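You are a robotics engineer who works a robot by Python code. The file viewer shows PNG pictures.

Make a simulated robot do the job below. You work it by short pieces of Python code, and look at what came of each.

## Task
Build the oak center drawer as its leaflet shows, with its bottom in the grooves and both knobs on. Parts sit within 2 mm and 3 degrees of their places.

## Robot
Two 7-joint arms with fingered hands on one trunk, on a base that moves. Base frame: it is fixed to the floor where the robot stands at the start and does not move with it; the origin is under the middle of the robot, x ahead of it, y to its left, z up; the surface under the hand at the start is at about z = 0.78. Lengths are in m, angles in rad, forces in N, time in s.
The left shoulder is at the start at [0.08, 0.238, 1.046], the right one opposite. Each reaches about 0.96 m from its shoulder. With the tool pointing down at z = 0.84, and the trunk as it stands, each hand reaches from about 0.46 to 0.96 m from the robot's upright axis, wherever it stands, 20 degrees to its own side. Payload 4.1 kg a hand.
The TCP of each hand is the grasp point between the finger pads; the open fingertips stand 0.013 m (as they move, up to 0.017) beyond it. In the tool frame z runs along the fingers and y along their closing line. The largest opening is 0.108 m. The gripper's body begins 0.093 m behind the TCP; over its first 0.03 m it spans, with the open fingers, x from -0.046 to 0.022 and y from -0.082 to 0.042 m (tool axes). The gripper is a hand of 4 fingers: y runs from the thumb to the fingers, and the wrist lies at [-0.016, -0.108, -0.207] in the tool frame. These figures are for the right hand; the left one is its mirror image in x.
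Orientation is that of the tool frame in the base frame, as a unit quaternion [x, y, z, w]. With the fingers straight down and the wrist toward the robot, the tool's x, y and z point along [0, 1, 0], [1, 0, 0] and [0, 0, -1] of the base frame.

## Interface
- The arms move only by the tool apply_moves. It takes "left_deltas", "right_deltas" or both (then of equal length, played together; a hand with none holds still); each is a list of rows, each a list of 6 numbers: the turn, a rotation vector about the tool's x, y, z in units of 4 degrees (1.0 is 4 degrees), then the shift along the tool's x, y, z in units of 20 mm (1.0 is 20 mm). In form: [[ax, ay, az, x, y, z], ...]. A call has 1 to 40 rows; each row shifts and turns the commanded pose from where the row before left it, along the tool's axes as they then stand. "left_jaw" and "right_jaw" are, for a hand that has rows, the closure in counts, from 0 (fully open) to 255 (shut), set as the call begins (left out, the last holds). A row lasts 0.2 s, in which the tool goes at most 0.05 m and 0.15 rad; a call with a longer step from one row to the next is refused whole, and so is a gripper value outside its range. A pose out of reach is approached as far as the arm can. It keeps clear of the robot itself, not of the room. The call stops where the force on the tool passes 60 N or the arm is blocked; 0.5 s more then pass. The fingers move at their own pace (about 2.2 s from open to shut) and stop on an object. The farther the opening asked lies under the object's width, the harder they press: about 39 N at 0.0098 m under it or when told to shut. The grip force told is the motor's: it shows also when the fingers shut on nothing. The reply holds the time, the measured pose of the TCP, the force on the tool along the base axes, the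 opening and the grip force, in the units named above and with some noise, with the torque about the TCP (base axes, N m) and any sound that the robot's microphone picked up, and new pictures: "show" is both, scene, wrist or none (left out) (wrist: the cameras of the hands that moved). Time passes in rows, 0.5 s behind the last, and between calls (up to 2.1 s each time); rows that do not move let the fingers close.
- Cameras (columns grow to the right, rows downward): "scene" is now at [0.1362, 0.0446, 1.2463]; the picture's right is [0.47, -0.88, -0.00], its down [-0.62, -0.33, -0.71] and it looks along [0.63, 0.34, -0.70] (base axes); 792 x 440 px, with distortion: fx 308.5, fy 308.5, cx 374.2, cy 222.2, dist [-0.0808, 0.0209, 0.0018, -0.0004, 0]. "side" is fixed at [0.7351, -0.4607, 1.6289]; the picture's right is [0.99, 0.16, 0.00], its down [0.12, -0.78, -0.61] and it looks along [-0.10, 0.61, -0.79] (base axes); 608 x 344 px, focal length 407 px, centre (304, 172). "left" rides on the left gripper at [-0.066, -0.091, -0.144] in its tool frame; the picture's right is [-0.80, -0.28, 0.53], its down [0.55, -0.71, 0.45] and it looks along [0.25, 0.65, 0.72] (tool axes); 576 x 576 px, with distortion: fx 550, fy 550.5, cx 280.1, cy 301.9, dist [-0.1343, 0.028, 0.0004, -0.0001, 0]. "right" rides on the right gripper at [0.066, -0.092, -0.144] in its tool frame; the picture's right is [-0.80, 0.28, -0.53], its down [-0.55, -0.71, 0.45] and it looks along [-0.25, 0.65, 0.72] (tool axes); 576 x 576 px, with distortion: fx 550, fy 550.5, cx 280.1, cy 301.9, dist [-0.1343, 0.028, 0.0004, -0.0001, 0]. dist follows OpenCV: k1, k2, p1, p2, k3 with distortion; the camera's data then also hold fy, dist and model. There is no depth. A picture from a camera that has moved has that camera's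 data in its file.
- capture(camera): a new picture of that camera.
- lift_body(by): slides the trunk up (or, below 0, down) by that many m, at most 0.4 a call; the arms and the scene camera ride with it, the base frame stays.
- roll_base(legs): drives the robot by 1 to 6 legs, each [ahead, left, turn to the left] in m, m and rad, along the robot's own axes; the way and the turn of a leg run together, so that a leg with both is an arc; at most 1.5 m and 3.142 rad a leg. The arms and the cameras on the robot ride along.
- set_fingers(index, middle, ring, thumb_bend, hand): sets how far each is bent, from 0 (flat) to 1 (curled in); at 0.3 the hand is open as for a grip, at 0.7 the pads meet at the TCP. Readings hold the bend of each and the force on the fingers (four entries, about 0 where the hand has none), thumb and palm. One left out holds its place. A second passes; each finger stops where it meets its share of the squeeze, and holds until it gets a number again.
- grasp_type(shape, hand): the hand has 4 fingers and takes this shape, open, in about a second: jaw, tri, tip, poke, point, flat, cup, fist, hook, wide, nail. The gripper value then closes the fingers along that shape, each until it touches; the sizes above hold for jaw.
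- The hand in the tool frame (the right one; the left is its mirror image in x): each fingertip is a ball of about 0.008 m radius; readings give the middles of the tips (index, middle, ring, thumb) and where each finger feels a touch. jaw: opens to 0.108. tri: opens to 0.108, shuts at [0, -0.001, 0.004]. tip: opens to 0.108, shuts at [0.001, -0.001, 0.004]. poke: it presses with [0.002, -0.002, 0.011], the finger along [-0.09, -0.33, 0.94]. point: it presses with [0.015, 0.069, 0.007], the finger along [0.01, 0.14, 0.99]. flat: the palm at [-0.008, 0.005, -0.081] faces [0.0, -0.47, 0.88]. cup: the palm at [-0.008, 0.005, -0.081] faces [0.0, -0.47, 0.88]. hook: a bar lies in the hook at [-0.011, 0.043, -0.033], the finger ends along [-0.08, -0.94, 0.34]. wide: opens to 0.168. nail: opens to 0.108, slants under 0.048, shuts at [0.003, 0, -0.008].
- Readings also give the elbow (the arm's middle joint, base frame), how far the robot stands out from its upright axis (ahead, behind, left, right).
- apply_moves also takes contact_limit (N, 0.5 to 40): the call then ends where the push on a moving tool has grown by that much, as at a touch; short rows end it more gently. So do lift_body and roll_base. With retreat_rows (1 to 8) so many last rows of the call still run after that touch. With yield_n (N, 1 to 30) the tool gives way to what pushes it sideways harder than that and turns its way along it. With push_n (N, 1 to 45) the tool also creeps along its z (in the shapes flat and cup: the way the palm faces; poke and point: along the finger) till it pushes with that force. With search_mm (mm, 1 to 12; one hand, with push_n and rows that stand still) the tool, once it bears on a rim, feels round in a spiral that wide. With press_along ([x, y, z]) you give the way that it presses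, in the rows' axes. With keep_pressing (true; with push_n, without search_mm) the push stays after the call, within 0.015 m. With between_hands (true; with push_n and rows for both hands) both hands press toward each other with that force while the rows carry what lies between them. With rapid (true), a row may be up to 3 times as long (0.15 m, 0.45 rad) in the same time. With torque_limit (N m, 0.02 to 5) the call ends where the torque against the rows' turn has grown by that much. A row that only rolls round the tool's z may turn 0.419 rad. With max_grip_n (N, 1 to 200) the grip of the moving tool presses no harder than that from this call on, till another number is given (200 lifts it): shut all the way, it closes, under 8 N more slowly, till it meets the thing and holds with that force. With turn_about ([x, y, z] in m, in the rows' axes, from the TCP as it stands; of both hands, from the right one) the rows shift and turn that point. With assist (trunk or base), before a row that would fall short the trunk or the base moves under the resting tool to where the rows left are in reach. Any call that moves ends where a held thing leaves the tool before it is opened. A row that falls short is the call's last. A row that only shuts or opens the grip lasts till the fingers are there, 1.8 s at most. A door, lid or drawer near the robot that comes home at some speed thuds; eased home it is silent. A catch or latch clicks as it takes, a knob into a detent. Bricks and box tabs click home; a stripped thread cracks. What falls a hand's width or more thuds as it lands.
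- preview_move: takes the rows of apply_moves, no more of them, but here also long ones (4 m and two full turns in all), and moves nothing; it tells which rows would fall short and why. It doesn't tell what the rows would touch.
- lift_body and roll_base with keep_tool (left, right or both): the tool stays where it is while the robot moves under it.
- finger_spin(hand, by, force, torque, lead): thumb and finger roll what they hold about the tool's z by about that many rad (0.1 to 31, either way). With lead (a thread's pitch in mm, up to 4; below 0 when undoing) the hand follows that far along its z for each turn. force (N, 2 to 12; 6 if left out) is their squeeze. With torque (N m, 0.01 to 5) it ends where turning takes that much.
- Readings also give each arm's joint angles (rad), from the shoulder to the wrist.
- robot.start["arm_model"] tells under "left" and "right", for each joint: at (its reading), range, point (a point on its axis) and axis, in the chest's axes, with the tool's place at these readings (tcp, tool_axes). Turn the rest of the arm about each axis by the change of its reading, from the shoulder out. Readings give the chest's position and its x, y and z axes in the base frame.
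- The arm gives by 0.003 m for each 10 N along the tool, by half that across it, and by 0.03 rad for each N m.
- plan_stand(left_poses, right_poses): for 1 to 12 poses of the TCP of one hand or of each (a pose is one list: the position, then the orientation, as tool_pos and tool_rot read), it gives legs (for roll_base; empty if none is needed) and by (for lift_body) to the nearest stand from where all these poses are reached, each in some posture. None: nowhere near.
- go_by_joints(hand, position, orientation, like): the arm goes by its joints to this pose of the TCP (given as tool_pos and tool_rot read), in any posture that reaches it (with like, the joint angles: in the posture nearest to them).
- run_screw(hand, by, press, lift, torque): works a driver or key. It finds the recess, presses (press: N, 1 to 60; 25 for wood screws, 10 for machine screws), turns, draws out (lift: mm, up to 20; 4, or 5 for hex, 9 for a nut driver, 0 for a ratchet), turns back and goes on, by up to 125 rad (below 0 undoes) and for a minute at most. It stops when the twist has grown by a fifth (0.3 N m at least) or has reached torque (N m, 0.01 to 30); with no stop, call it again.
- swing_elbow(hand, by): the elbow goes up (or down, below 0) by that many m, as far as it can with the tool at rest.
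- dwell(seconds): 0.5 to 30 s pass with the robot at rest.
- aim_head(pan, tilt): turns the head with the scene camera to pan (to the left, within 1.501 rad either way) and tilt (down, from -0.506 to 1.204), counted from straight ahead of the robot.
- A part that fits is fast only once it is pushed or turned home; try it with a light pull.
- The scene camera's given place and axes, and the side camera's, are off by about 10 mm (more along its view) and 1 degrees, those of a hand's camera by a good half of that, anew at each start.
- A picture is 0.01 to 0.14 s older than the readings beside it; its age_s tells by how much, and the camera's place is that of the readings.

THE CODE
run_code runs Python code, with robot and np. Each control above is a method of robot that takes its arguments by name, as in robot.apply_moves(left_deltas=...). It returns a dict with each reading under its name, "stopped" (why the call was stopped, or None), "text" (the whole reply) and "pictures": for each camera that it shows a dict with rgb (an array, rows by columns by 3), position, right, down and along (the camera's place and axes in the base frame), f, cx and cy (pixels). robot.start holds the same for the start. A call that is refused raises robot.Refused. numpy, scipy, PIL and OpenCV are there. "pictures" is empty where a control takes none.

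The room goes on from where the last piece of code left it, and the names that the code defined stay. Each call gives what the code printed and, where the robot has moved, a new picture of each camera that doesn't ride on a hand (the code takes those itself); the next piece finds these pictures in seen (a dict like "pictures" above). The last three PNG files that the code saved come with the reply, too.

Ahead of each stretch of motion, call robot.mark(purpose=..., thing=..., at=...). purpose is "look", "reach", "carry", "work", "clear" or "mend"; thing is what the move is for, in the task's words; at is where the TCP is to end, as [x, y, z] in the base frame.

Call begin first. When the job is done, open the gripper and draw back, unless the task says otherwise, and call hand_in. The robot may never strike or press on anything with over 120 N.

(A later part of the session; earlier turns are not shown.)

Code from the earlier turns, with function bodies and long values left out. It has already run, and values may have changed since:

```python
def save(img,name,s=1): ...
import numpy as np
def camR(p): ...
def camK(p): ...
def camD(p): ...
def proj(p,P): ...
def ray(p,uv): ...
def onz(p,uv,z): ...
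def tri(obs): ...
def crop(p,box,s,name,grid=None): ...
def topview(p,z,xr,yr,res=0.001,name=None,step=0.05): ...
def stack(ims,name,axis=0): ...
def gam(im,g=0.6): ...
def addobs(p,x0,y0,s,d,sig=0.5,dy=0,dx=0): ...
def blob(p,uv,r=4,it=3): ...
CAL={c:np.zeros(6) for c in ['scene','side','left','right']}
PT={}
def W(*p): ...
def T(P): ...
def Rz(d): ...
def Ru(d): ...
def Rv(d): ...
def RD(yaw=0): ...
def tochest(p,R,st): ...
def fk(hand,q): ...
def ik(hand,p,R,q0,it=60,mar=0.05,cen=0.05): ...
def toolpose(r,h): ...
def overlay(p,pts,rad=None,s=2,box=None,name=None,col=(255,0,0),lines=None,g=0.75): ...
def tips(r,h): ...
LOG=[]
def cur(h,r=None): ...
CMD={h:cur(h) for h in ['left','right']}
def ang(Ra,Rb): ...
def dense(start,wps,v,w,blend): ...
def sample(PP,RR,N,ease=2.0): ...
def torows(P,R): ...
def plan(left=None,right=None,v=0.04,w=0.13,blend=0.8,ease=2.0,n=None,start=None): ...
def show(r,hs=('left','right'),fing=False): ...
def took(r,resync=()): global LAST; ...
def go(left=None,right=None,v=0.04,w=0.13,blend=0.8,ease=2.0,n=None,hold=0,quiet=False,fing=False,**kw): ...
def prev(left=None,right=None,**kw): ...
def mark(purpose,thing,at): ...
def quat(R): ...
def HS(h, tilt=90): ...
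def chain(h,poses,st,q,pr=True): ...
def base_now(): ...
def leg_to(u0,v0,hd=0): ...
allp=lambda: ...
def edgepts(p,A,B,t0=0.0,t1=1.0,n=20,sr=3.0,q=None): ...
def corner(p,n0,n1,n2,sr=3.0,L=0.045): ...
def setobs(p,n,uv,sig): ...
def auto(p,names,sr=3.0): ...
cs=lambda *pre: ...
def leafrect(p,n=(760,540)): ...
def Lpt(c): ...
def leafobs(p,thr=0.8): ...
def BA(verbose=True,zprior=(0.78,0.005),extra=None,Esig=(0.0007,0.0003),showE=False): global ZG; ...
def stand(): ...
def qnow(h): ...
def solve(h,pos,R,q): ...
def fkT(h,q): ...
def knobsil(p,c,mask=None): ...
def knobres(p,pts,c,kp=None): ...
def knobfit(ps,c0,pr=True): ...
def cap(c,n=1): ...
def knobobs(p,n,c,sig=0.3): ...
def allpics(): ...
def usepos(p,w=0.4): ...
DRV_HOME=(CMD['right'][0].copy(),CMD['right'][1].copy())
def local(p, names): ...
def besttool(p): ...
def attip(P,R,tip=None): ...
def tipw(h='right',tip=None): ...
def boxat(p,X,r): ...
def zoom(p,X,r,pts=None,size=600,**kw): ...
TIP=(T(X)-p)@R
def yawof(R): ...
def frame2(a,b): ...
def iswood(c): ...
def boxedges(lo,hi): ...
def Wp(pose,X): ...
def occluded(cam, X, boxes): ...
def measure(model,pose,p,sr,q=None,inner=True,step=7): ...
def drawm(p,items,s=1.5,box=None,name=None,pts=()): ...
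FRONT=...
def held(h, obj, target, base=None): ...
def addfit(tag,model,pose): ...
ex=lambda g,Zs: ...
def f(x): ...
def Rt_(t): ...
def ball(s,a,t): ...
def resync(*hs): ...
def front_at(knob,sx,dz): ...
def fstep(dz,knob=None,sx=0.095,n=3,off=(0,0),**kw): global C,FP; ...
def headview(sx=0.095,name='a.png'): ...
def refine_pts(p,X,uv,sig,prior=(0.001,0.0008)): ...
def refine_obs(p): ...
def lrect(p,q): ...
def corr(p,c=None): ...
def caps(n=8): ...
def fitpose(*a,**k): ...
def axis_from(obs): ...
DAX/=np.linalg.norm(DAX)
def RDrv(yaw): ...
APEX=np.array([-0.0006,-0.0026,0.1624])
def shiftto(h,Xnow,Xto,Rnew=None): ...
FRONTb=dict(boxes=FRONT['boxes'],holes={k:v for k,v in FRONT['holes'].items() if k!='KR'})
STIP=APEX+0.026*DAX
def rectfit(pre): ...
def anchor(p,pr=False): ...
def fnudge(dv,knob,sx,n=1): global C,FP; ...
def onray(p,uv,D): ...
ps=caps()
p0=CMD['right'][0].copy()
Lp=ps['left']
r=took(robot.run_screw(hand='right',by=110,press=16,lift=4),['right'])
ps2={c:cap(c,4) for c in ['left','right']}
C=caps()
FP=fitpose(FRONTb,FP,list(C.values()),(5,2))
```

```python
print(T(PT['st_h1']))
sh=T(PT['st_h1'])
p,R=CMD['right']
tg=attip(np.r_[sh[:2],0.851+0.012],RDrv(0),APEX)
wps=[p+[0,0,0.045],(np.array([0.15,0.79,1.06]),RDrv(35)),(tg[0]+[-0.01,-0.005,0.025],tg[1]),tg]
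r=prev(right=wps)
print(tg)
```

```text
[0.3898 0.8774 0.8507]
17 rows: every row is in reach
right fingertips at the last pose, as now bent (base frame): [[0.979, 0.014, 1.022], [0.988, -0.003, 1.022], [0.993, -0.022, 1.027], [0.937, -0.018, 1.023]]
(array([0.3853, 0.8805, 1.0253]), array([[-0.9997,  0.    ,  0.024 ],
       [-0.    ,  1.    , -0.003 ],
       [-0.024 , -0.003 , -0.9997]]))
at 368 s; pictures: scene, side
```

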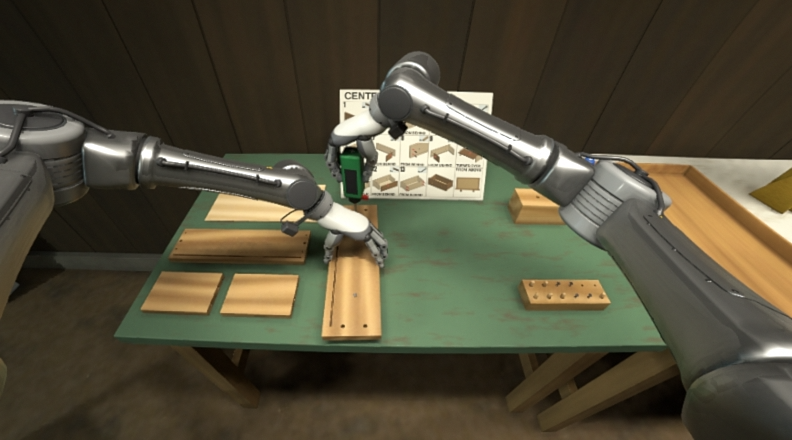

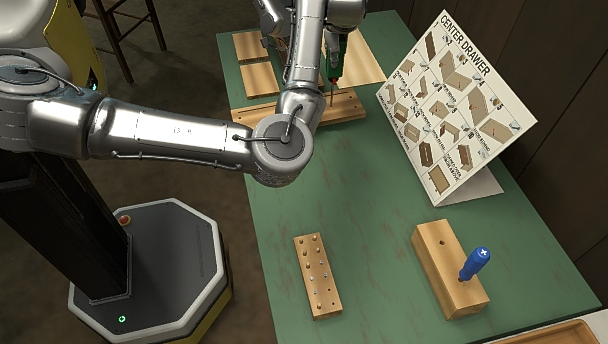

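```python
mark('carry','electric screwdriver',tg[0]-[0,0,0.075])
wps=[p+[0,0,0.04],(np.array([0.15,0.80,1.045]),RDrv(35)),(tg[0]+[-0.012,-0.004,0.018],tg[1]),tg]
r=go(right=wps,hold=1)
C=caps()
A_=W(tipw(tip=APEX)); H_=PT['st_h1']
stack([zoom(C['right'],H_,45,[A_,H_],size=540),zoom(C['side'],H_,22,[A_,H_],size=540),zoom(C['scene'],H_,22,[A_,H_],size=540)],'a.png',1)
print(T(A_),T(H_))
```

```text
right p [0.3894 0.8796 1.0235] d(mm) [ 4.1 -0.9 -1.8] dR [ 0.1  0.1 -0.1] F [-0.4  0.5 -3.8] M [0.01 0.03 0.01] w 0.0288 g 38.7
  | left_touch: [[-0.0087, 0.055, 0.0011], [0.0094, 0.0553, 0.0054], [0.0281, 0.0558, 0.0011], [0.007, -0.0566, -0.0007]] | right_touch: [[0.0101, 0.0203, 0.0038], [-0.0109, 0.0212, 0.0041], [-0.0248, 0.0189, -0.0007], [-0.0019, -0.022, 0.0032]] | right joints allow a turn about the tool's z of: [1.92, -1.047]
[0.3937 0.8767 0.8612] [0.3898 0.8774 0.8507]
at 372 s; pictures: scene, side, a.png
```

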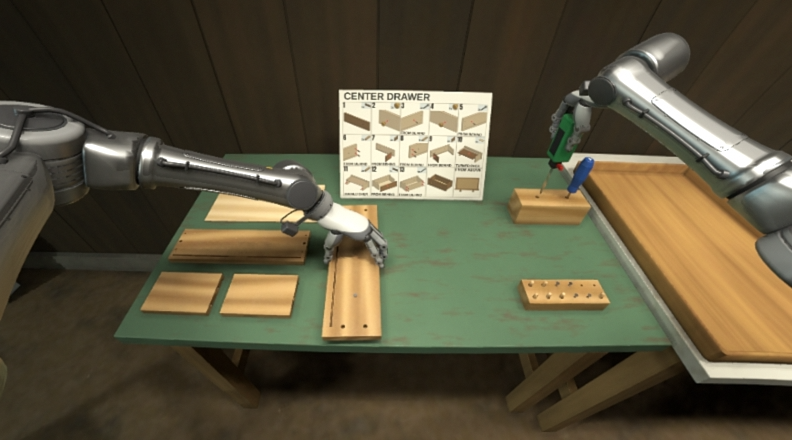

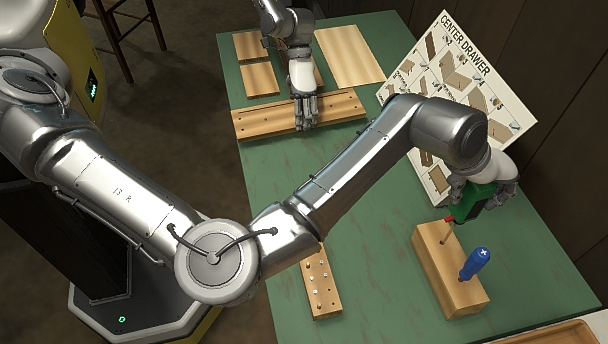

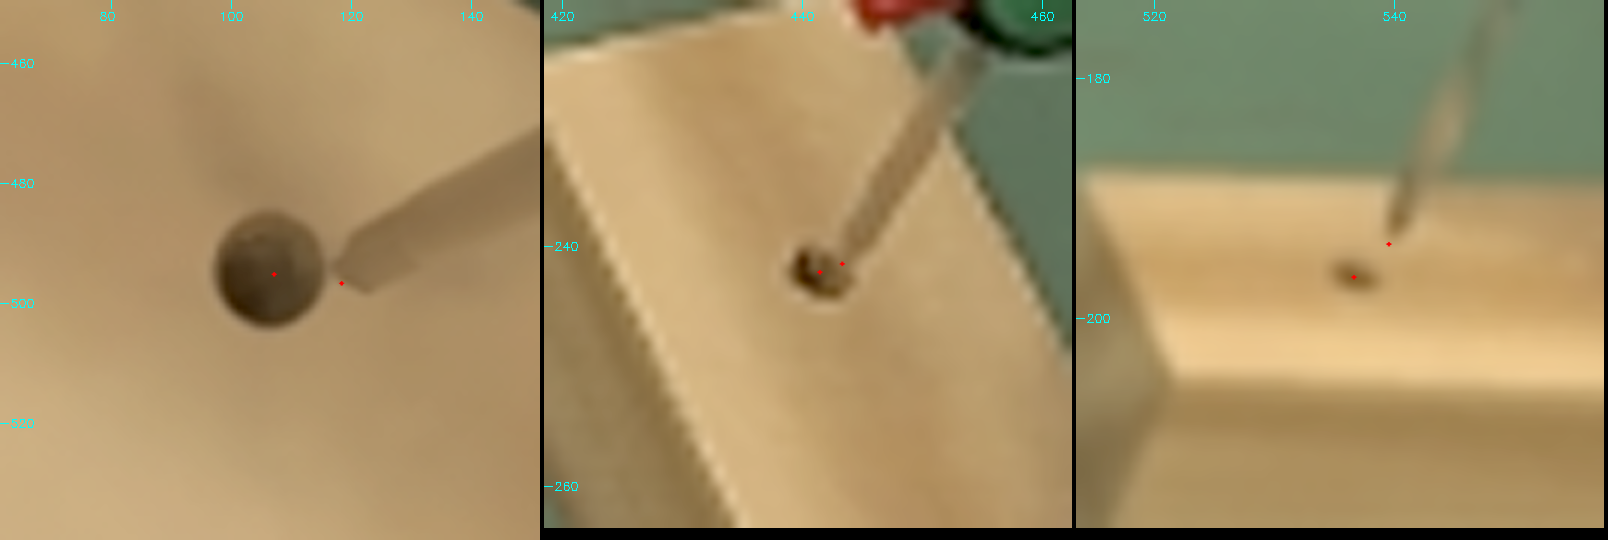

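```python
Hh=T(onz(corr(C['right']),(106.5,494.3),0.8507)[0]); Aa=T(onray(C['right'],(117.5,493.8),0.325))
X,res=tri([(corr(C['right']),(117.5,493.8)),(corr(C['side']),(443.3,241.5)),(corr(C['scene']),(540,193.2))])
print(Hh,Aa,T(X),res)
d=np.r_[(Hh-T(X))[:2],0]; print(d)
resync('right'); p=CMD['right'][0].copy()
if np.linalg.norm(d)<0.006:
    r=go(right=[p+d+[0,0,-0.003],p+d+[0,0,-0.02],p+d+[0,0,-0.086]],v=0.006,blend=0.3,ease=0,contact_limit=5)
    print(tipw(tip=APEX))
```

```text
[0.3892 0.8777 0.8507] [0.3924 0.8777 0.8616] [0.3934 0.8769 0.8626] [array([1.5, 2.1]), array([ 0.3, -0.4]), array([-0.3,  0.2])]
[-0.0042  0.0008  0.    ]
STOPPED: stopped in row 7 (right hand): the force on the tool changed by as much as was asked; the commanded pose now lies on the row's line, as far along as the tool got
right p [0.3819 0.8821 0.9999] d(mm) [-3.2  1.6 62.4] dR [ 0.  -0.1 -0.1] F [ 0.7 -1.6 -3.3] M [-0.04 -0.    0.  ] w 0.0288 g 38.9
  | left_touch: [[-0.0088, 0.0552, 0.0017], [0.01, 0.0546, 0.0049], [0.0268, 0.0554, 0.001], [0.0066, -0.057, -0.0008]] | right_touch: [[0.0096, 0.0199, 0.0044], [-0.0098, 0.0211, 0.0039], [-0.0253, 0.0186, -0.0001], [-0.0024, -0.0223, 0.003]] | right joints allow a turn about the tool's z of: [1.92, -1.047] | stopped in row 7 (right hand): the force on the tool changed by as much as was asked; the commanded pose now lies on the row's line, as far along as the tool got
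[0.3867 0.8791 0.8376]
at 374 s; pictures: scene, side
```

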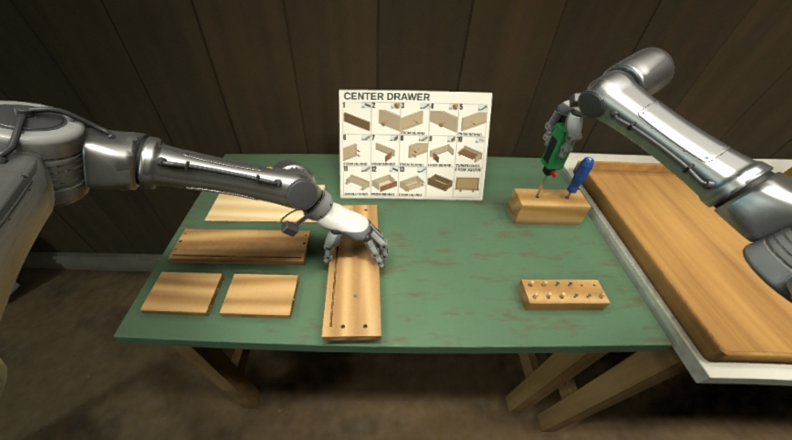

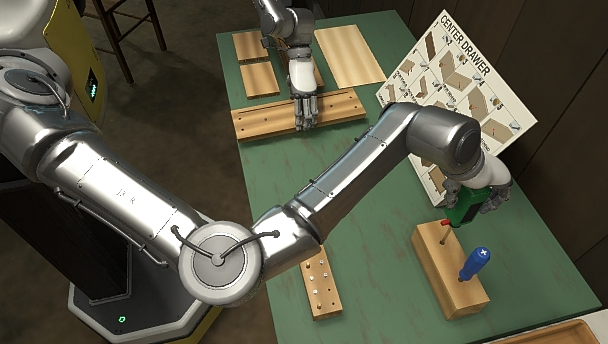

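```python
p=CMD['right'][0].copy(); d=np.array([0.0026,-0.0015,0])
CMD['right']=(p,RDrv(0))
r=go(right=[p+d+[0,0,-0.004],p+d+[0,0,-0.062]],v=0.006,blend=0.3,ease=0,contact_limit=5)
print(tipw(tip=APEX))
c=cap('right',2); s_=cap('side',2)
stack([gam(c['rgb'],.8),gam(crop(s_,(400,170,540,314),4,None),.8)],'a.png',1)
```

```text
STOPPED: stopped in row 11 (right hand): the force on the tool changed by as much as was asked; the commanded pose now lies on the row's line, as far along as the tool got
right p [0.3857 0.8801 0.948 ] d(mm) [ 1.1 -0.4 10.1] dR [ 0.1 -0.  -0.1] F [-0.3 -0.3 -1.8] M [0.02 0.01 0.  ] w 0.0293 g 39.2
  | left_touch: [[-0.0085, 0.0553, 0.0017], [0.01, 0.0555, 0.0059], [0.0268, 0.056, 0.0012], [0.0071, -0.0572, -0.0012]] | right_touch: [[0.0093, 0.0197, 0.0032], [-0.0106, 0.021, 0.0039], [-0.0249, 0.0196, 0.0], [-0.0025, -0.0214, 0.003]] | right joints allow a turn about the tool's z of: [1.92, -1.047] | stopped in row 11 (right hand): the force on the tool changed by as much as was asked; the commanded pose now lies on the row's line, as far along as the tool got
[0.3902 0.8774 0.7857]
at 377 s; pictures: scene, side, a.png
```

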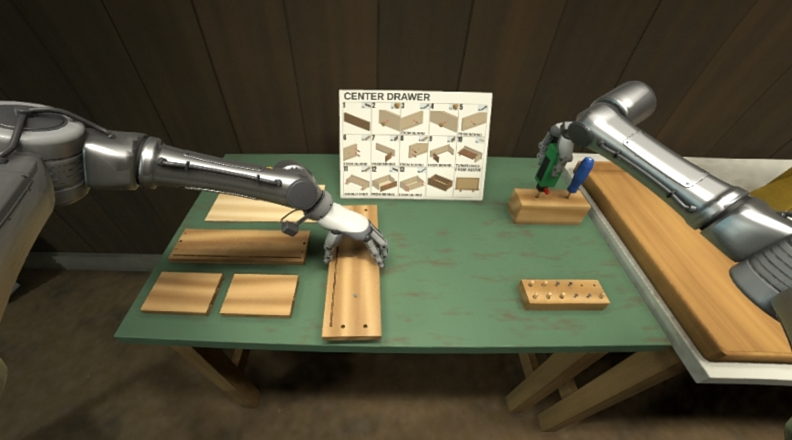

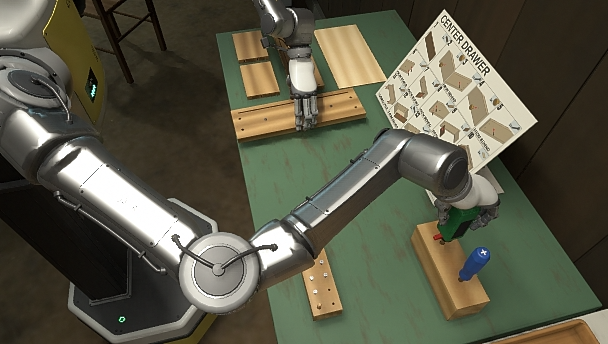

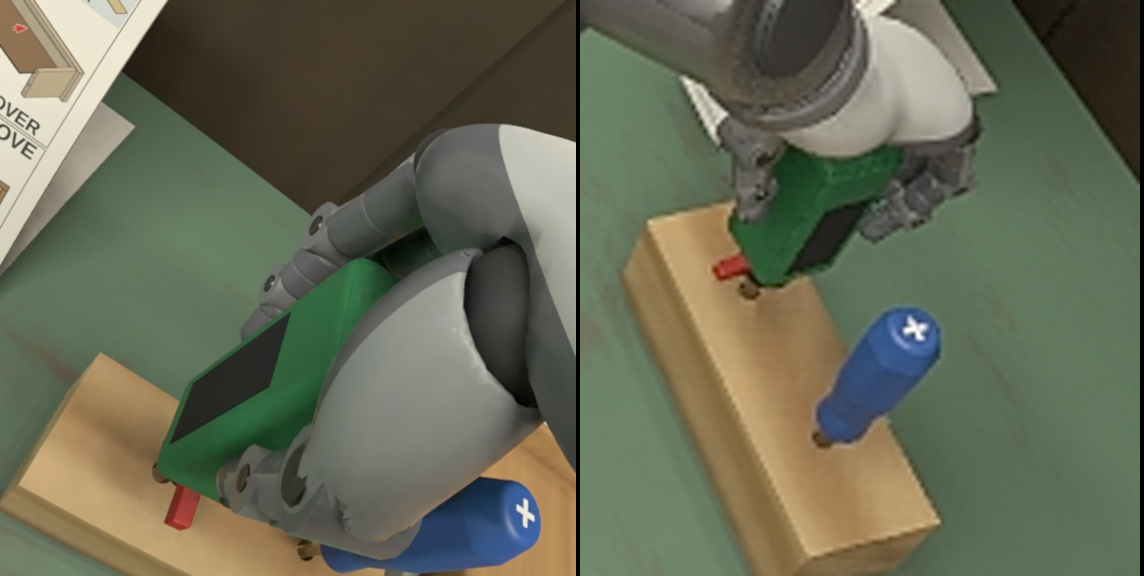

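```python
for l in LOG:
    if l.get('right_shape')=='tip': print(l['t'],l['right_grip_width'],l['right_fingertips'],l['right_bend'])
print({k:T(v).round(4).tolist() for k,v in PT.items()})
print(TIP)
for nm in ['FR1','FR2','FL1','FL2']: print(nm,T(Wp(FP,FRONT['holes'][nm][0])))
for y in (45,60,75,90):
    print('yaw',y)
    chain('right',[('now',)+CMD['right'],('up',CMD['right'][0]+[0,0,0.08],RD(0)),('n0',(0.297,0.592,0.824),RD(45)),('FR1',(-0.064,0.518,0.84),RD(y)),('FR2',(-0.107,0.517,0.84),RD(y))],stand(),qnow('right'))
```

```text
11.8 0.1007 [[0.0004, 0.061, 0.0026], [-0.0101, -0.004, -0.0482], [-0.0271, -0.0084, -0.0536], [-0.0065, -0.0615, 0.0025]] [0.31, 0.92, 0.92, 0.31]
18.0 0.0314 [[-0.0005, 0.023, 0.0031], [-0.0093, -0.004, -0.051], [-0.0268, -0.0067, -0.0601], [-0.0009, -0.0237, 0.0035]] [0.58, 0.93, 0.95, 0.58]
19.4 0.0323 [[-0.0005, 0.023, 0.0031], [-0.0093, -0.004, -0.051], [-0.0268, -0.0067, -0.0601], [-0.0024, -0.0238, 0.0027]] [0.58, 0.93, 0.95, 0.58]
21.3 0.0117 [[0.0026, 0.0105, 0.0038], [-0.0086, -0.0043, -0.0565], [-0.0271, -0.0067, -0.0658], [0.0004, -0.014, 0.0034]] [0.68, 0.97, 0.99, 0.65]
25.6 0.0112 [[0.0026, 0.0105, 0.0038], [-0.0087, -0.0033, -0.0627], [-0.0272, -0.0045, -0.071], [0.0004, -0.014, 0.0034]] [0.68, 1.0, 1.0, 0.65]
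26.4 0.0112 [[0.0026, 0.0105, 0.0038], [-0.0087, -0.0033, -0.0627], [-0.0272, -0.0045, -0.071], [0.0004, -0.014, 0.0034]] [0.68, 1.0, 1.0, 0.65]
28.1 0.0322 [[-0.0006, 0.0228, 0.0035], [-0.0091, -0.0042, -0.0527], [-0.0275, -0.0067, -0.0593], [-0.0006, -0.0239, 0.003]] [0.58, 0.93, 0.95, 0.58]
32.7 0.0326 [[0.0013, 0.0241, 0.0041], [-0.0095, -0.004, -0.051], [-0.0275, -0.0067, -0.0593], [-0.0006, -0.0239, 0.003]] [0.58, 0.93, 0.95, 0.58]
33.7 0.0326 [[0.0013, 0.0241, 0.0041], [-0.0095, -0.004, -0.051], [-0.0275, -0.0067, -0.0593], [-0.0006, -0.0239, 0.003]] [0.58, 0.93, 0.95, 0.58]
35.6 0.0089 [[0.0013, 0.0105, 0.0047], [-0.0096, -0.0043, -0.056], [-0.0268, -0.0065, -0.0654], [-0.0004, -0.0153, 0.0027]] [0.67, 0.97, 0.99, 0.65]
39.6 0.0074 [[0.0013, 0.0105, 0.0047], [-0.0089, -0.0034, -0.0629], [-0.0265, -0.0047, -0.0709], [-0.0001, -0.0149, 0.003]] [0.67, 1.0, 1.0, 0.65]
40.3 0.0074 [[0.0013, 0.0105, 0.0047], [-0.0089, -0.0034, -0.0629], [-0.0265, -0.0047, -0.0709], [-0.0001, -0.0149, 0.003]] [0.67, 1.0, 1.0, 0.65]
42.2 0.0346 [[-0.0007, 0.0241, 0.0039], [-0.0099, -0.0036, -0.0512], [-0.0273, -0.0079, -0.0601], [-0.0019, -0.0247, 0.003]] [0.58, 0.94, 0.95, 0.58]
46.0 0.0346 [[-0.0007, 0.0241, 0.0039], [-0.0101, -0.0046, -0.0512], [-0.0273, -0.0079, -0.0601], [-0.0019, -0.0247, 0.003]] [0.58, 0.93, 0.95, 0.58]
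{'A_fl': [-0.5524, 0.6529, 0.796], 'A_fr': [-0.4018, 0.6526, 0.7961], 'A_nl': [-0.5524, 0.5522, 0.796], 'A_nr': [-0.4021, 0.552, 0.796], 'B_fl': [-0.3729, 0.6527, 0.796], 'B_fr': [-0.2226, 0.6528, 0.7961], 'B_nl': [-0.3728, 0.5522, 0.7961], 'B_nr': [-0.2221, 0.5522, 0.796], 'FL1': [-0.15, 0.6535, 0.7983], 'FL2': [-0.1477, 0.6106, 0.7984], 'FR1': [0.1746, 0.6703, 0.7983], 'FR2': [0.1768, 0.6274, 0.7983], 'KL': [-0.0815, 0.6351, 0.7982], 'KR': [0.1083, 0.6453, 0.7985], 'bk_dL': [-0.5503, 0.7489, 0.7953], 'bk_dR': [-0.2252, 0.7499, 0.7953], 'bk_fl': [-0.5573, 0.7935, 0.7953], 'bk_fr': [-0.2176, 0.7927, 0.7954], 'bk_nl': [-0.5578, 0.6927, 0.7953], 'bk_nr': [-0.2176, 0.6926, 0.7953], 'bk_nr_b': [-0.2179, 0.693, 0.781], 'bk_sRf': [-0.2252, 0.7767, 0.7952], 'bk_sRn': [-0.2253, 0.7227, 0.7953], 'bl_fl': [0.2819, 0.6377, 0.8118], 'bl_fr': [0.4625, 0.6373, 0.8119], 'bl_nl': [0.2819, 0.5768, 0.8119], 'bl_nr': [0.4623, 0.5769, 0.8119], 'bl_nr_b': [0.4624, 0.5774, 0.781], 'blue': [0.4774, 0.8774, 0.9769], 'bot_fl': [-0.5266, 0.9974, 0.7834], 'bot_fr': [-0.2056, 0.9973, 0.7837], 'bot_nl': [-0.5268, 0.8359, 0.7835], 'bot_nr': [-0.2055, 0.8366, 0.7835], 'drv': [0.3888, 0.8761, 1.0062], 'f0': [0.2973, 0.6228, 0.8246], 'f1': [0.3273, 0.6227, 0.8246], 'f2': [0.3574, 0.6234, 0.8202], 'f3': [0.3877, 0.6234, 0.8203], 'f4': [0.4171, 0.6221, 0.8226], 'f5': [0.447, 0.6222, 0.8226], 'fr_fl': [-0.1711, 0.6821, 0.7984], 'fr_fr': [0.1922, 0.7015, 0.7983], 'fr_nl': [-0.1652, 0.5704, 0.7984], 'fr_nr': [0.1985, 0.5897, 0.7983], 'n0': [0.2975, 0.5924, 0.8246], 'n1': [0.3276, 0.5925, 0.8246], 'n2': [0.3574, 0.5925, 0.8246], 'n3': [0.3877, 0.5934, 0.8203], 'n4': [0.4176, 0.5934, 0.8203], 'n5': [0.4473, 0.5922, 0.8246], 'st_fl': [0.3369, 0.9125, 0.8506], 'st_fr': [0.5276, 0.913, 0.8506], 'st_h1': [0.3898,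 0.8774, 0.8507], 'st_h2': [0.4752, 0.8777, 0.8507], 'st_nl': [0.337, 0.8424, 0.8506], 'st_nl_b': [0.3369, 0.8427, 0.7809], 'st_nr': [0.5274, 0.8425, 0.8505], 'st_nr_b': [0.5276, 0.8429, 0.781], 'tb_fl': [-0.5828, 1.1731, 0.782], 'tb_nl': [-0.5918, 0.5011, 0.782], 'bk_sLf': [-0.5503, 0.7763, 0.7953], 'bk_sLn': [-0.5502, 0.7222, 0.7953], 'L0': [-0.0474, 1.0621, 1.0035], 'L3': [-0.0564, 1.022, 0.9346], 'L4': [0.0234, 1.0217, 0.9347], 'L7': [-0.0625, 0.9782, 0.8588], 'L8': [0.0206, 0.9779, 0.8589], 'L9': [0.0562, 0.9557, 0.8203], 'L10': [0.1377, 0.9587, 0.8284], 'L15': [-0.0124, 0.999, 0.8951], 'L1': [0.0164, 1.0647, 1.0086], 'L2': [0.1023, 1.0603, 1.0014], 'L5': [0.1033, 1.0216, 0.9348], 'L6': [0.1887, 1.0195, 0.9314], 'L11': [0.2182, 0.9561, 0.8232], 'L12': [0.0722, 1.0767, 1.0294], 'L13': [-0.0665, 1.077, 1.0292], 'L14': [0.217, 0.9828, 0.8688], 'L16': [-0.1127, 0.954, 0.8185], 'k1': [0.2832, 0.6866, 0.7882], 'k2': [0.379, 0.7255, 0.7882], 'kL': [-0.0943, 0.7622, 0.7883], 'kR': [0.0948, 0.7618, 0.7883], 'KL_17': [-0.0946, 0.762, 0.8293], 'KR_17': [0.0954, 0.7609, 0.8297], 'FL1_17': [-0.1619, 0.784, 0.8294], 'FR1_17': [0.163, 0.782, 0.8292], 'FR2_17': [0.1628, 0.7389, 0.829]}
[-0.006   0.0017  0.1576]
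FR1 [-0.0648  0.5183  0.8257]
FR2 [-0.1078  0.517   0.8252]
FL1 [-0.0748  0.8431  0.8245]
FL2 [-0.1178  0.8418  0.824 ]
yaw 45
  now          [ 0.89  1.02 -0.72  1.44  0.95 -1.13  0.53] err 0.0000 0.0000 elbow [0.47 0.44 1.1 ]
  up           [ 1.04  1.11 -0.79  1.46  1.11 -1.19  0.54] err 0.0000 0.0000 elbow [0.48 0.45 1.16]
  n0           [ 0.33  1.46 -0.82  2.24  1.07 -0.6   0.17] err 0.0000 0.0000 elbow [0.57 0.26 1.14]
  FR1          [ 0.7   0.58 -1.28  2.4   0.33 -1.45  0.95] err 0.0001 0.0005 elbow [0.35 0.44 0.95]
  FR2          [ 0.79  0.49 -1.35  2.33  0.33 -1.47  1.03] err 0.0000 0.0001 elbow [0.31 0.47 0.96]
yaw 60
  now          [ 0.89  1.02 -0.72  1.44  0.95 -1.13  0.53] err 0.0000 0.0000 elbow [0.47 0.44 1.1 ]
  up           [ 1.04  1.11 -0.79  1.46  1.11 -1.19  0.54] err 0.0000 0.0000 elbow [0.48 0.45 1.16]
  n0           [ 0.33  1.46 -0.82  2.24  1.07 -0.6   0.17] err 0.0000 0.0000 elbow [0.57 0.26 1.14]
  FR1          [ 0.7   0.62 -1.21  2.38  0.51 -1.31  0.65] err 0.0001 0.0002 elbow [0.36 0.44 0.96]
  FR2          [ 0.8   0.54 -1.31  2.32  0.49 -1.3   0.77] err 0.0000 0.0001 elbow [0.33 0.47 0.97]
yaw 75
  now          [ 0.89  1.02 -0.72  1.44  0.95 -1.13  0.53] err 0.0000 0.0000 elbow [0.47 0.44 1.1 ]
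  up           [ 1.04  1.11 -0.79  1.46  1.11 -1.19  0.54] err 0.0000 0.0000 elbow [0.48 0.45 1.16]
  n0           [ 0.33  1.46 -0.82  2.24  1.07 -0.6   0.17] err 0.0000 0.0000 elbow [0.57 0.26 1.14]
  FR1          [ 0.75  0.67 -1.19  2.35  0.74 -1.18  0.38] err 0.0000 0.0001 elbow [0.38 0.45 0.98]
  FR2          [ 0.84  0.58 -1.28  2.29  0.7  -1.16  0.48] err 0.0000 0.0000 elbow [0.34 0.48 0.99]
yaw 90
  now          [ 0.89  1.02 -0.72  1.44  0.95 -1.13  0.53] err 0.0000 0.0000 elbow [0.47 0.44 1.1 ]
  up           [ 1.04  1.11 -0.79  1.46  1.11 -1.19  0.54] err 0.0000 0.0000 elbow [0.48 0.45 1.16]
  n0           [ 0.33  1.46 -0.82  2.24  1.07 -0.6   0.17] err 0.0000 0.0000 elbow [0.57 0.26 1.14]
  FR1          [ 0.82  0.69 -1.18  2.31  0.99 -1.09  0.08] err 0.0000 0.0001 elbow [0.38 0.46 1.  ]
  FR2          [ 0.89  0.6  -1.25  2.25  0.94 -1.08  0.16] err 0.0000 0.0000 elbow [0.34 0.49 1.01]
at 377 s; pictures: none, as the robot has not moved
```

```python
p=CMD['right'][0].copy()
mark('clear','electric screwdriver',p+[0,0,0.08])
go(right=[p],n=3,ease=0,right_jaw=80,quiet=True)
r=go(right=[p+[0,0,0.085],(np.array([0.33,0.72,1.0]),RD(30))],quiet=True)
PIN=np.array([0.001,-0.001,0.004])
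n0=T(PT['n0']); tg=attip(np.r_[n0[:2],0.8200],RD(45),PIN)
mark('reach','dowel',tg[0])
took(robot.grasp_type(shape='tip',hand='right'))
r=go(right=[(tg[0]+[0,0.01,0.07],tg[1]),tg[0]+[0,0,0.022]],right_jaw=195,hold=2,fing=True)
C=caps()
stack([overlay(C['right'],[PT['n0'],PT['f0'],PT['n1'],W(tipw(tip=PIN))]+list(tips(r,'right')),s=1.5),zoom(C['side'],PT['n0'],40,size=800)],'a.png',1)
```

```text
right p [0.2962 0.5943 0.8468] d(mm) [-1.3  0.5  0.8] dR [ 0.2 -0.1 -0.3] F [ 0.  -0.2 -0.6] M [0.03 0.03 0.01] w 0.0262 g 0.1
   ff [0.1, 0.0, 0.0, 0.0, 0.0, 0.0] tips [[-0.0007, 0.0196, 0.0037], [-0.0093, -0.0043, -0.0513], [-0.0268, -0.0078, -0.0598], [-0.0008, -0.0211, 0.0031]] bend [0.61, 0.93, 0.95, 0.6]
  | left_mean force: [0.27, 0.0, -4.54] | left_touch: [[-0.0086, 0.0557, 0.0023], [0.0103, 0.0546, 0.0054], [0.0277, 0.0545, 0.0009], [0.0077, -0.0571, 0.0001]] | right_mean force: [-0.35, 0.18, -0.09] | right joints allow a turn about the tool's z of: [1.571, -3.491]
at 386 s; pictures: scene, side, a.png
```

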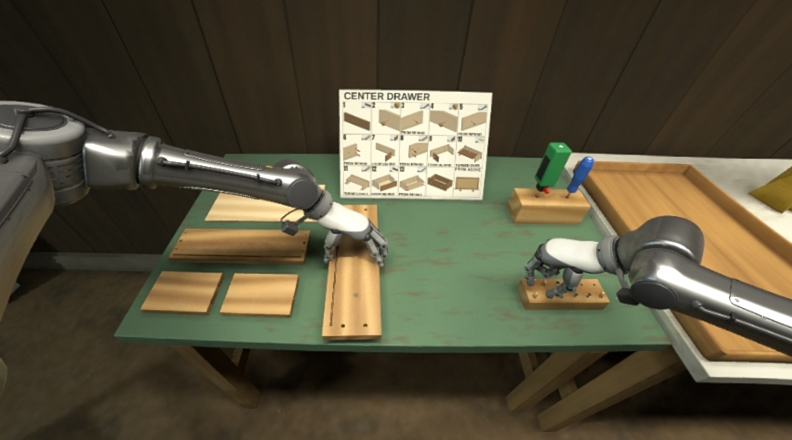

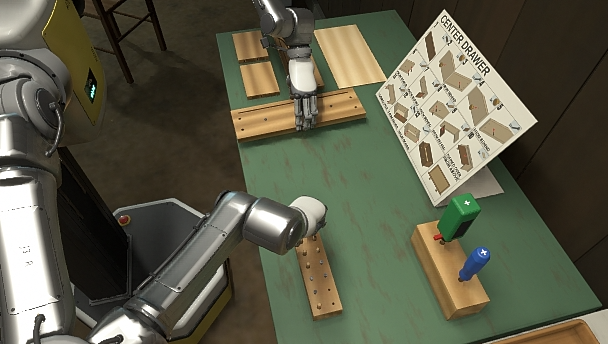

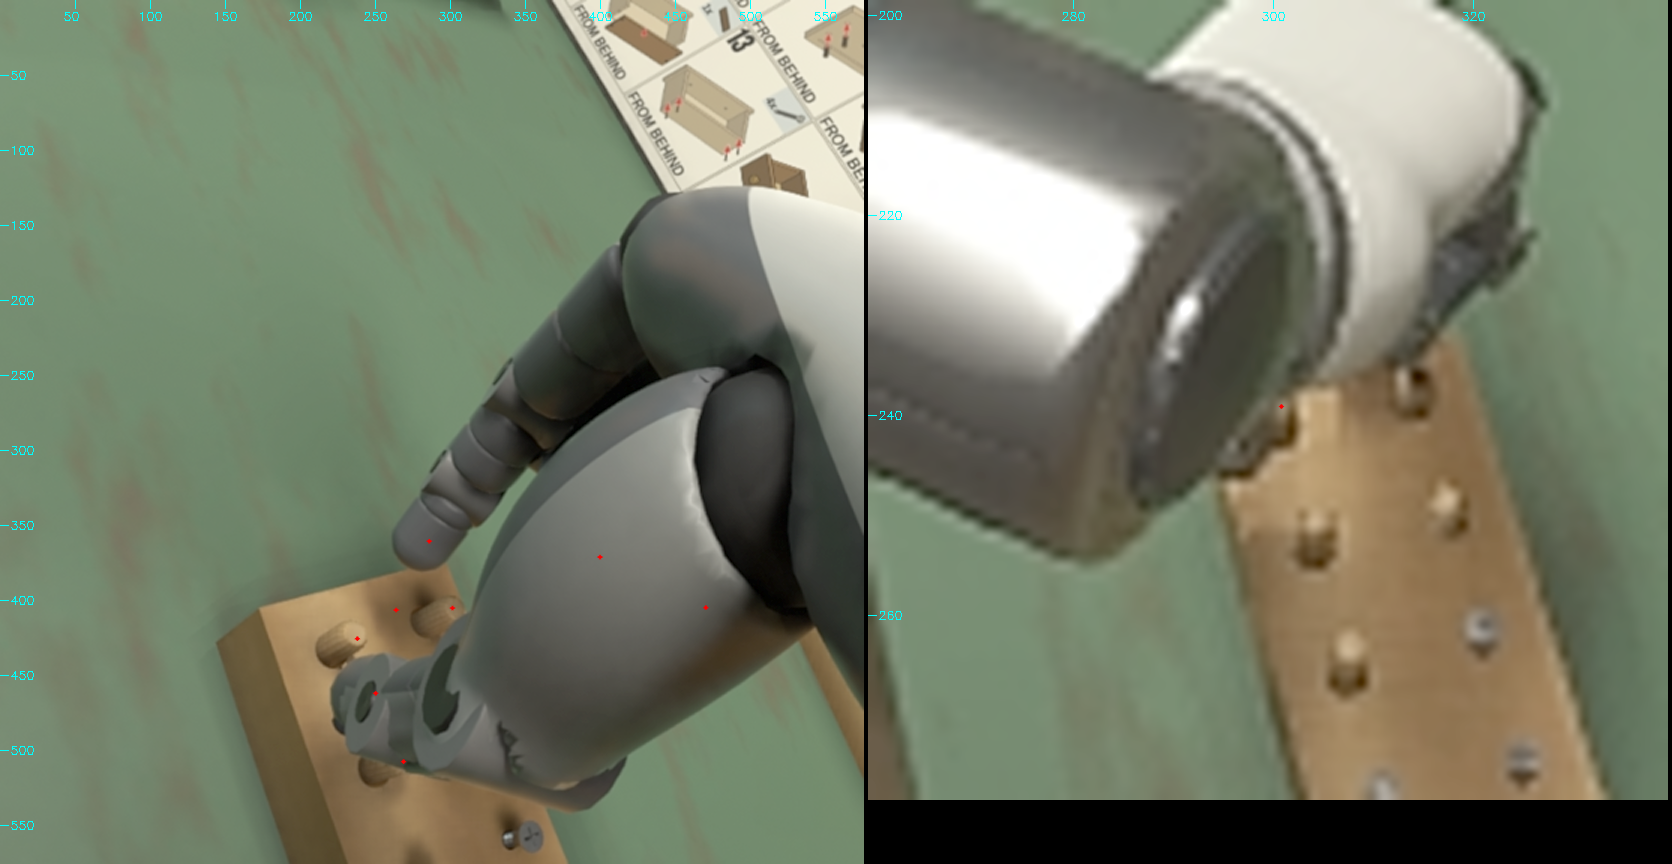

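```python
def cyl(p,P,axis,rad,hs,r=40,size=800,extra=()):
    axis=np.array(axis,float); e1=np.cross(axis,[1,0.3,0.1]); e1/=np.linalg.norm(e1); e2=np.cross(axis,e1)
    pts=[W(P+h*axis+rad*(np.cos(t)*e1+np.sin(t)*e2)) for h in hs for t in np.linspace(0,2*np.pi,16,endpoint=False)]
    return zoom(p,W(P+np.mean(hs)*axis),r,pts+list(extra),size=size)
stack([cyl(C['right'],n0,[0,0,1],0.004,[-0.001,-0.0126]),cyl(C['right'],T(PT['f0']),[0,0,1],0.004,[-0.001,-0.0126])],'a.png',1)
print(C['right']['E'],C['right']['na'],tipw(tip=PIN),n0)
```

```text
[-0.0024  0.0002  0.0014 -0.0006 -0.0009 -0.0008] (25, 0, 37) [0.2962 0.5929 0.8428] [0.2975 0.5924 0.8246]
at 386 s; pictures: a.png
```

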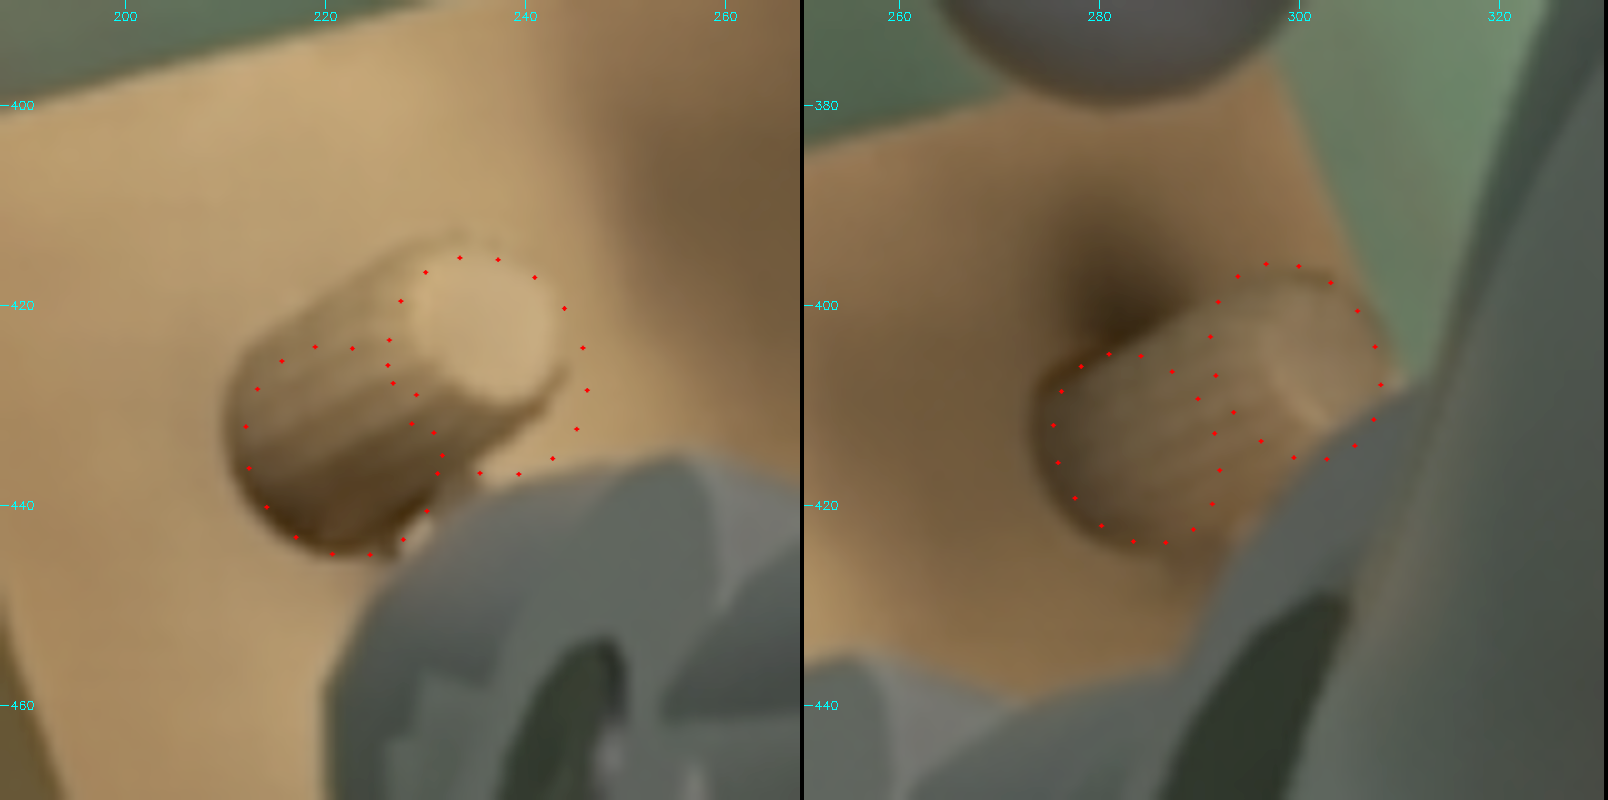

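```python
PIN=np.array([0.0005,-0.0015,0.004])
def reloff(p,uv,z,tip):
    q=corr(p,CAL[p['name']]); X=T(onz(q,uv,z)[0]); tp,tR=besttool(p); return X-(tp+tR@tip),X
d,X=reloff(C['right'],(236,421.7),0.8246,PIN); print(d,X,T(onz(corr(C['right']),(236,421.7),0.8246)[0]))
p=CMD['right'][0]+np.r_[d[:2],0]; p[2]=0.8200+0.004-0.0005
r=go(right=[p+[0,0,0.012],p],v=0.01,ease=1,contact_limit=4)
r=go(right=[CMD['right'][0]],n=5,ease=0,right_jaw=255,max_grip_n=20,fing=True)
c1=cap('right',2)
stack([overlay(c1,[PT['n0'],W(tipw(tip=PIN))]+list(tips(r,'right')),s=3,box=(130,300,400,570))],'a.png',1)
```

```text
[-0.0001  0.0005 -0.018 ] [0.2965 0.5928 0.8246] [0.2961 0.5922 0.8246]
STOPPED: stopped in row 4 (right hand): the force on the tool changed by as much as was asked; the commanded pose now lies on the row's line, as far along as the tool got
right p [0.297  0.5937 0.8235] d(mm) [-0.4 -0.6  0. ] dR [ 0.  -0.2 -0.3] F [-0.7 -0.2  1.1] M [-0.   -0.01  0.  ] w 0.0263 g 0.0
  | left_touch: [[-0.0087, 0.0559, 0.0021], [0.0105, 0.0544, 0.005], [0.0272, 0.0551, 0.001], [0.0073, -0.0571, -0.0007]] | right_touch: [[-0.0009, 0.0207, 0.0131], -, -, [-0.0016, -0.0249, 0.0136]] | right joints allow a turn about the tool's z of: [1.745, -3.491] | stopped in row 4 (right hand): the force on the tool changed by as much as was asked; the commanded pose now lies on the row's line, as far along as the tool got
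right p [0.2963 0.5955 0.8246] d(mm) [-0.7  1.8  1.1] dR [0.2 0.1 0. ] F [0.4 0.  2.5] M [-0.   -0.01  0.  ] w 0.0015 g 20.3
   ff [11.6, 0.0, 0.0, 0.1, 11.5, 0.0] tips [[0.0021, 0.0083, 0.0055], [-0.01, -0.0037, -0.0525], [-0.027, -0.007, -0.0619], [0.0007, -0.0113, 0.0035]] bend [0.69, 0.94, 0.96, 0.69]
  | left_mean force: [0.13, -0.07, -4.66] | left_touch: [[-0.0096, 0.0546, 0.0018], [0.0106, 0.0556, 0.005], [0.0272, 0.0556, 0.0008], [0.0067, -0.0574, -0.0001]] | right_mean force: [0.24, 0.13, 2.63] | right_touch: [[0.0007, 0.0039, 0.005], -, -, [0.0019, -0.0059, 0.0046]] | right joints allow a turn about the tool's z of: [1.745, -3.491]
at 391 s; pictures: scene, side, a.png
```

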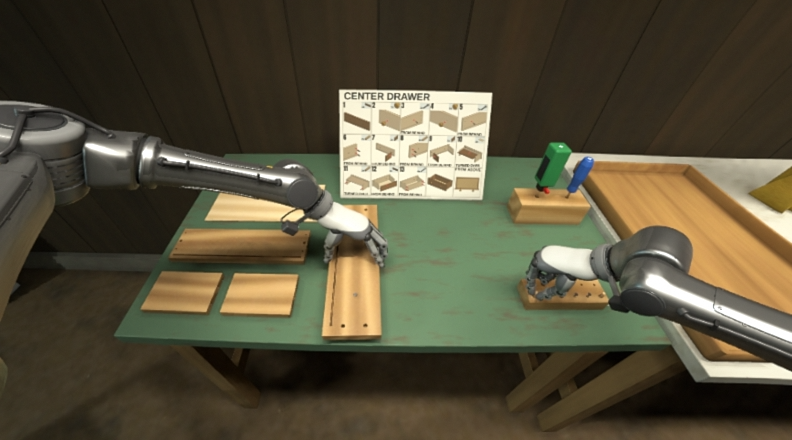

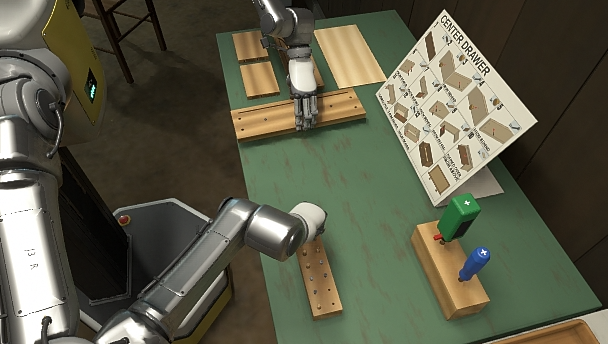

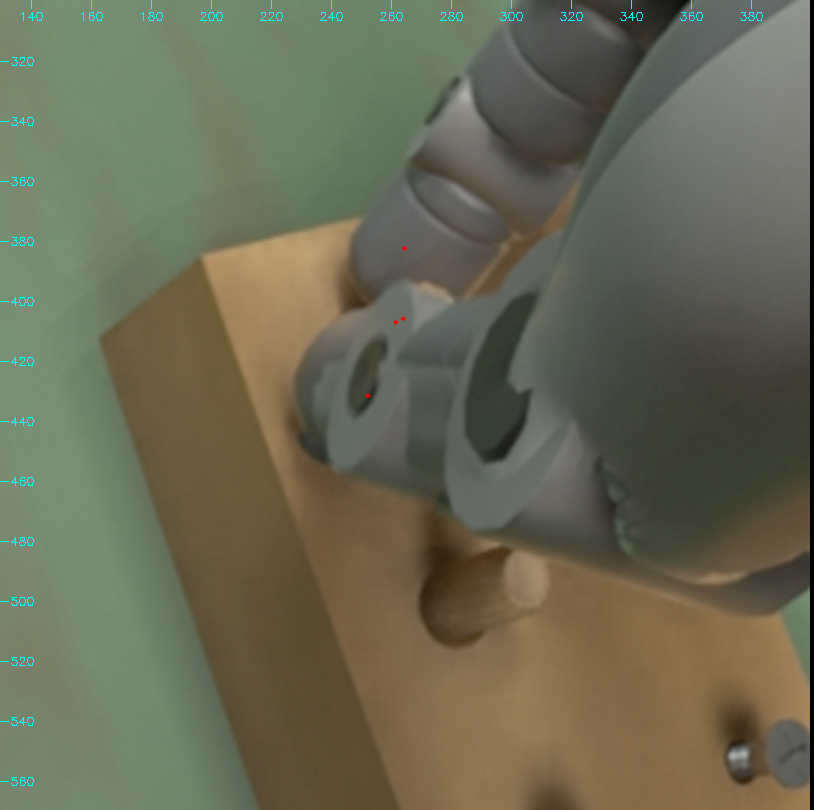

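```python
resync('right'); p=CMD['right'][0].copy()
H1=T(Wp(FP,FRONT['holes']['FR2'][0])); H2=T(Wp(FP,FRONT['holes']['FR1'][0]))
DT=np.array([0.0013,-0.001,0.030])   # guess of the dowel's lower end in the tool
tg=attip(np.r_[H1[:2],0.8243+0.012],RD(75),DT)
mark('carry','dowel',tg[0]-[0,0,0.022])
r=go(right=[p+[0,0,0.028]],v=0.008,ease=1,fing=True)
cA={c:cap(c,4) for c in ['right','scene','side']}
r=go(right=[(np.array([0.22,0.57,0.885]),RD(52)),(tg[0]+[0.02,0,0.012],tg[1]),tg],hold=2,fing=True)
C=caps()
X=W(tipw(tip=DT))
stack([zoom(C['right'],X,60,[X,W(H1)],size=600),zoom(C['scene'],X,25,[X,W(H1)],size=600),zoom(C['side'],X,25,[X,W(H1)],size=600)],'a.png',1)
stack([gam(C['left']['rgb'],.8),gam(C['right']['rgb'],.8)],'b.png',1)
```

```text
right p [0.2968 0.5951 0.8536] d(mm) [ 0.5 -0.4  1. ] dR [0.2 0.  0. ] F [ 0.4 -0.3 -0.9] M [-0.01  0.02 -0.04] w 0.001 g 8.9
   ff [9.1, 0.0, 0.0, 0.0, 9.0, 0.1] tips [[0.0003, 0.0075, 0.0043], [-0.0088, -0.0027, -0.0627], [-0.0275, -0.004, -0.0708], [0.0015, -0.01, 0.0023]] bend [0.68, 1.0, 1.0, 0.69]
  | left_touch: [[-0.0094, 0.0548, 0.0018], [0.0102, 0.0546, 0.0051], [0.0277, 0.0564, 0.0016], [0.0068, -0.0573, -0.0003]] | right_touch: [[0.0004, 0.0036, 0.0045], -, -, [0.0003, -0.0043, 0.0042]] | right joints allow a turn about the tool's z of: [1.571, -3.491]
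right p [-0.1088  0.5156  0.8678] d(mm) [-0.3 -2.9  1.5] dR [ 0.1 -0.   0.4] F [0.5 0.1 0.4] M [-0.05  0.01 -0.02] w 0.0002 g 20.1
   ff [0.0, 0.0, 0.1, 0.0, 0.0, 0.0] tips [[0.0028, 0.0051, 0.0047], [-0.0088, -0.0027, -0.0627], [-0.0275, -0.004, -0.0708], [0.002, -0.0047, 0.0023]] bend [0.71, 1.0, 1.0, 0.7]
  | left_mean force: [0.21, -0.04, -4.65] | left_touch: [[-0.0091, 0.0552, 0.0011], [0.0083, 0.0549, 0.0041], [0.0273, 0.0561, 0.0012], [0.0071, -0.0565, -0.0006]] | right_mean force: [-0.09, 0.23, -0.16] | right joints allow a turn about the tool's z of: [1.047, -1.571]
at 396 s; pictures: scene, side, a.png, b.png
```

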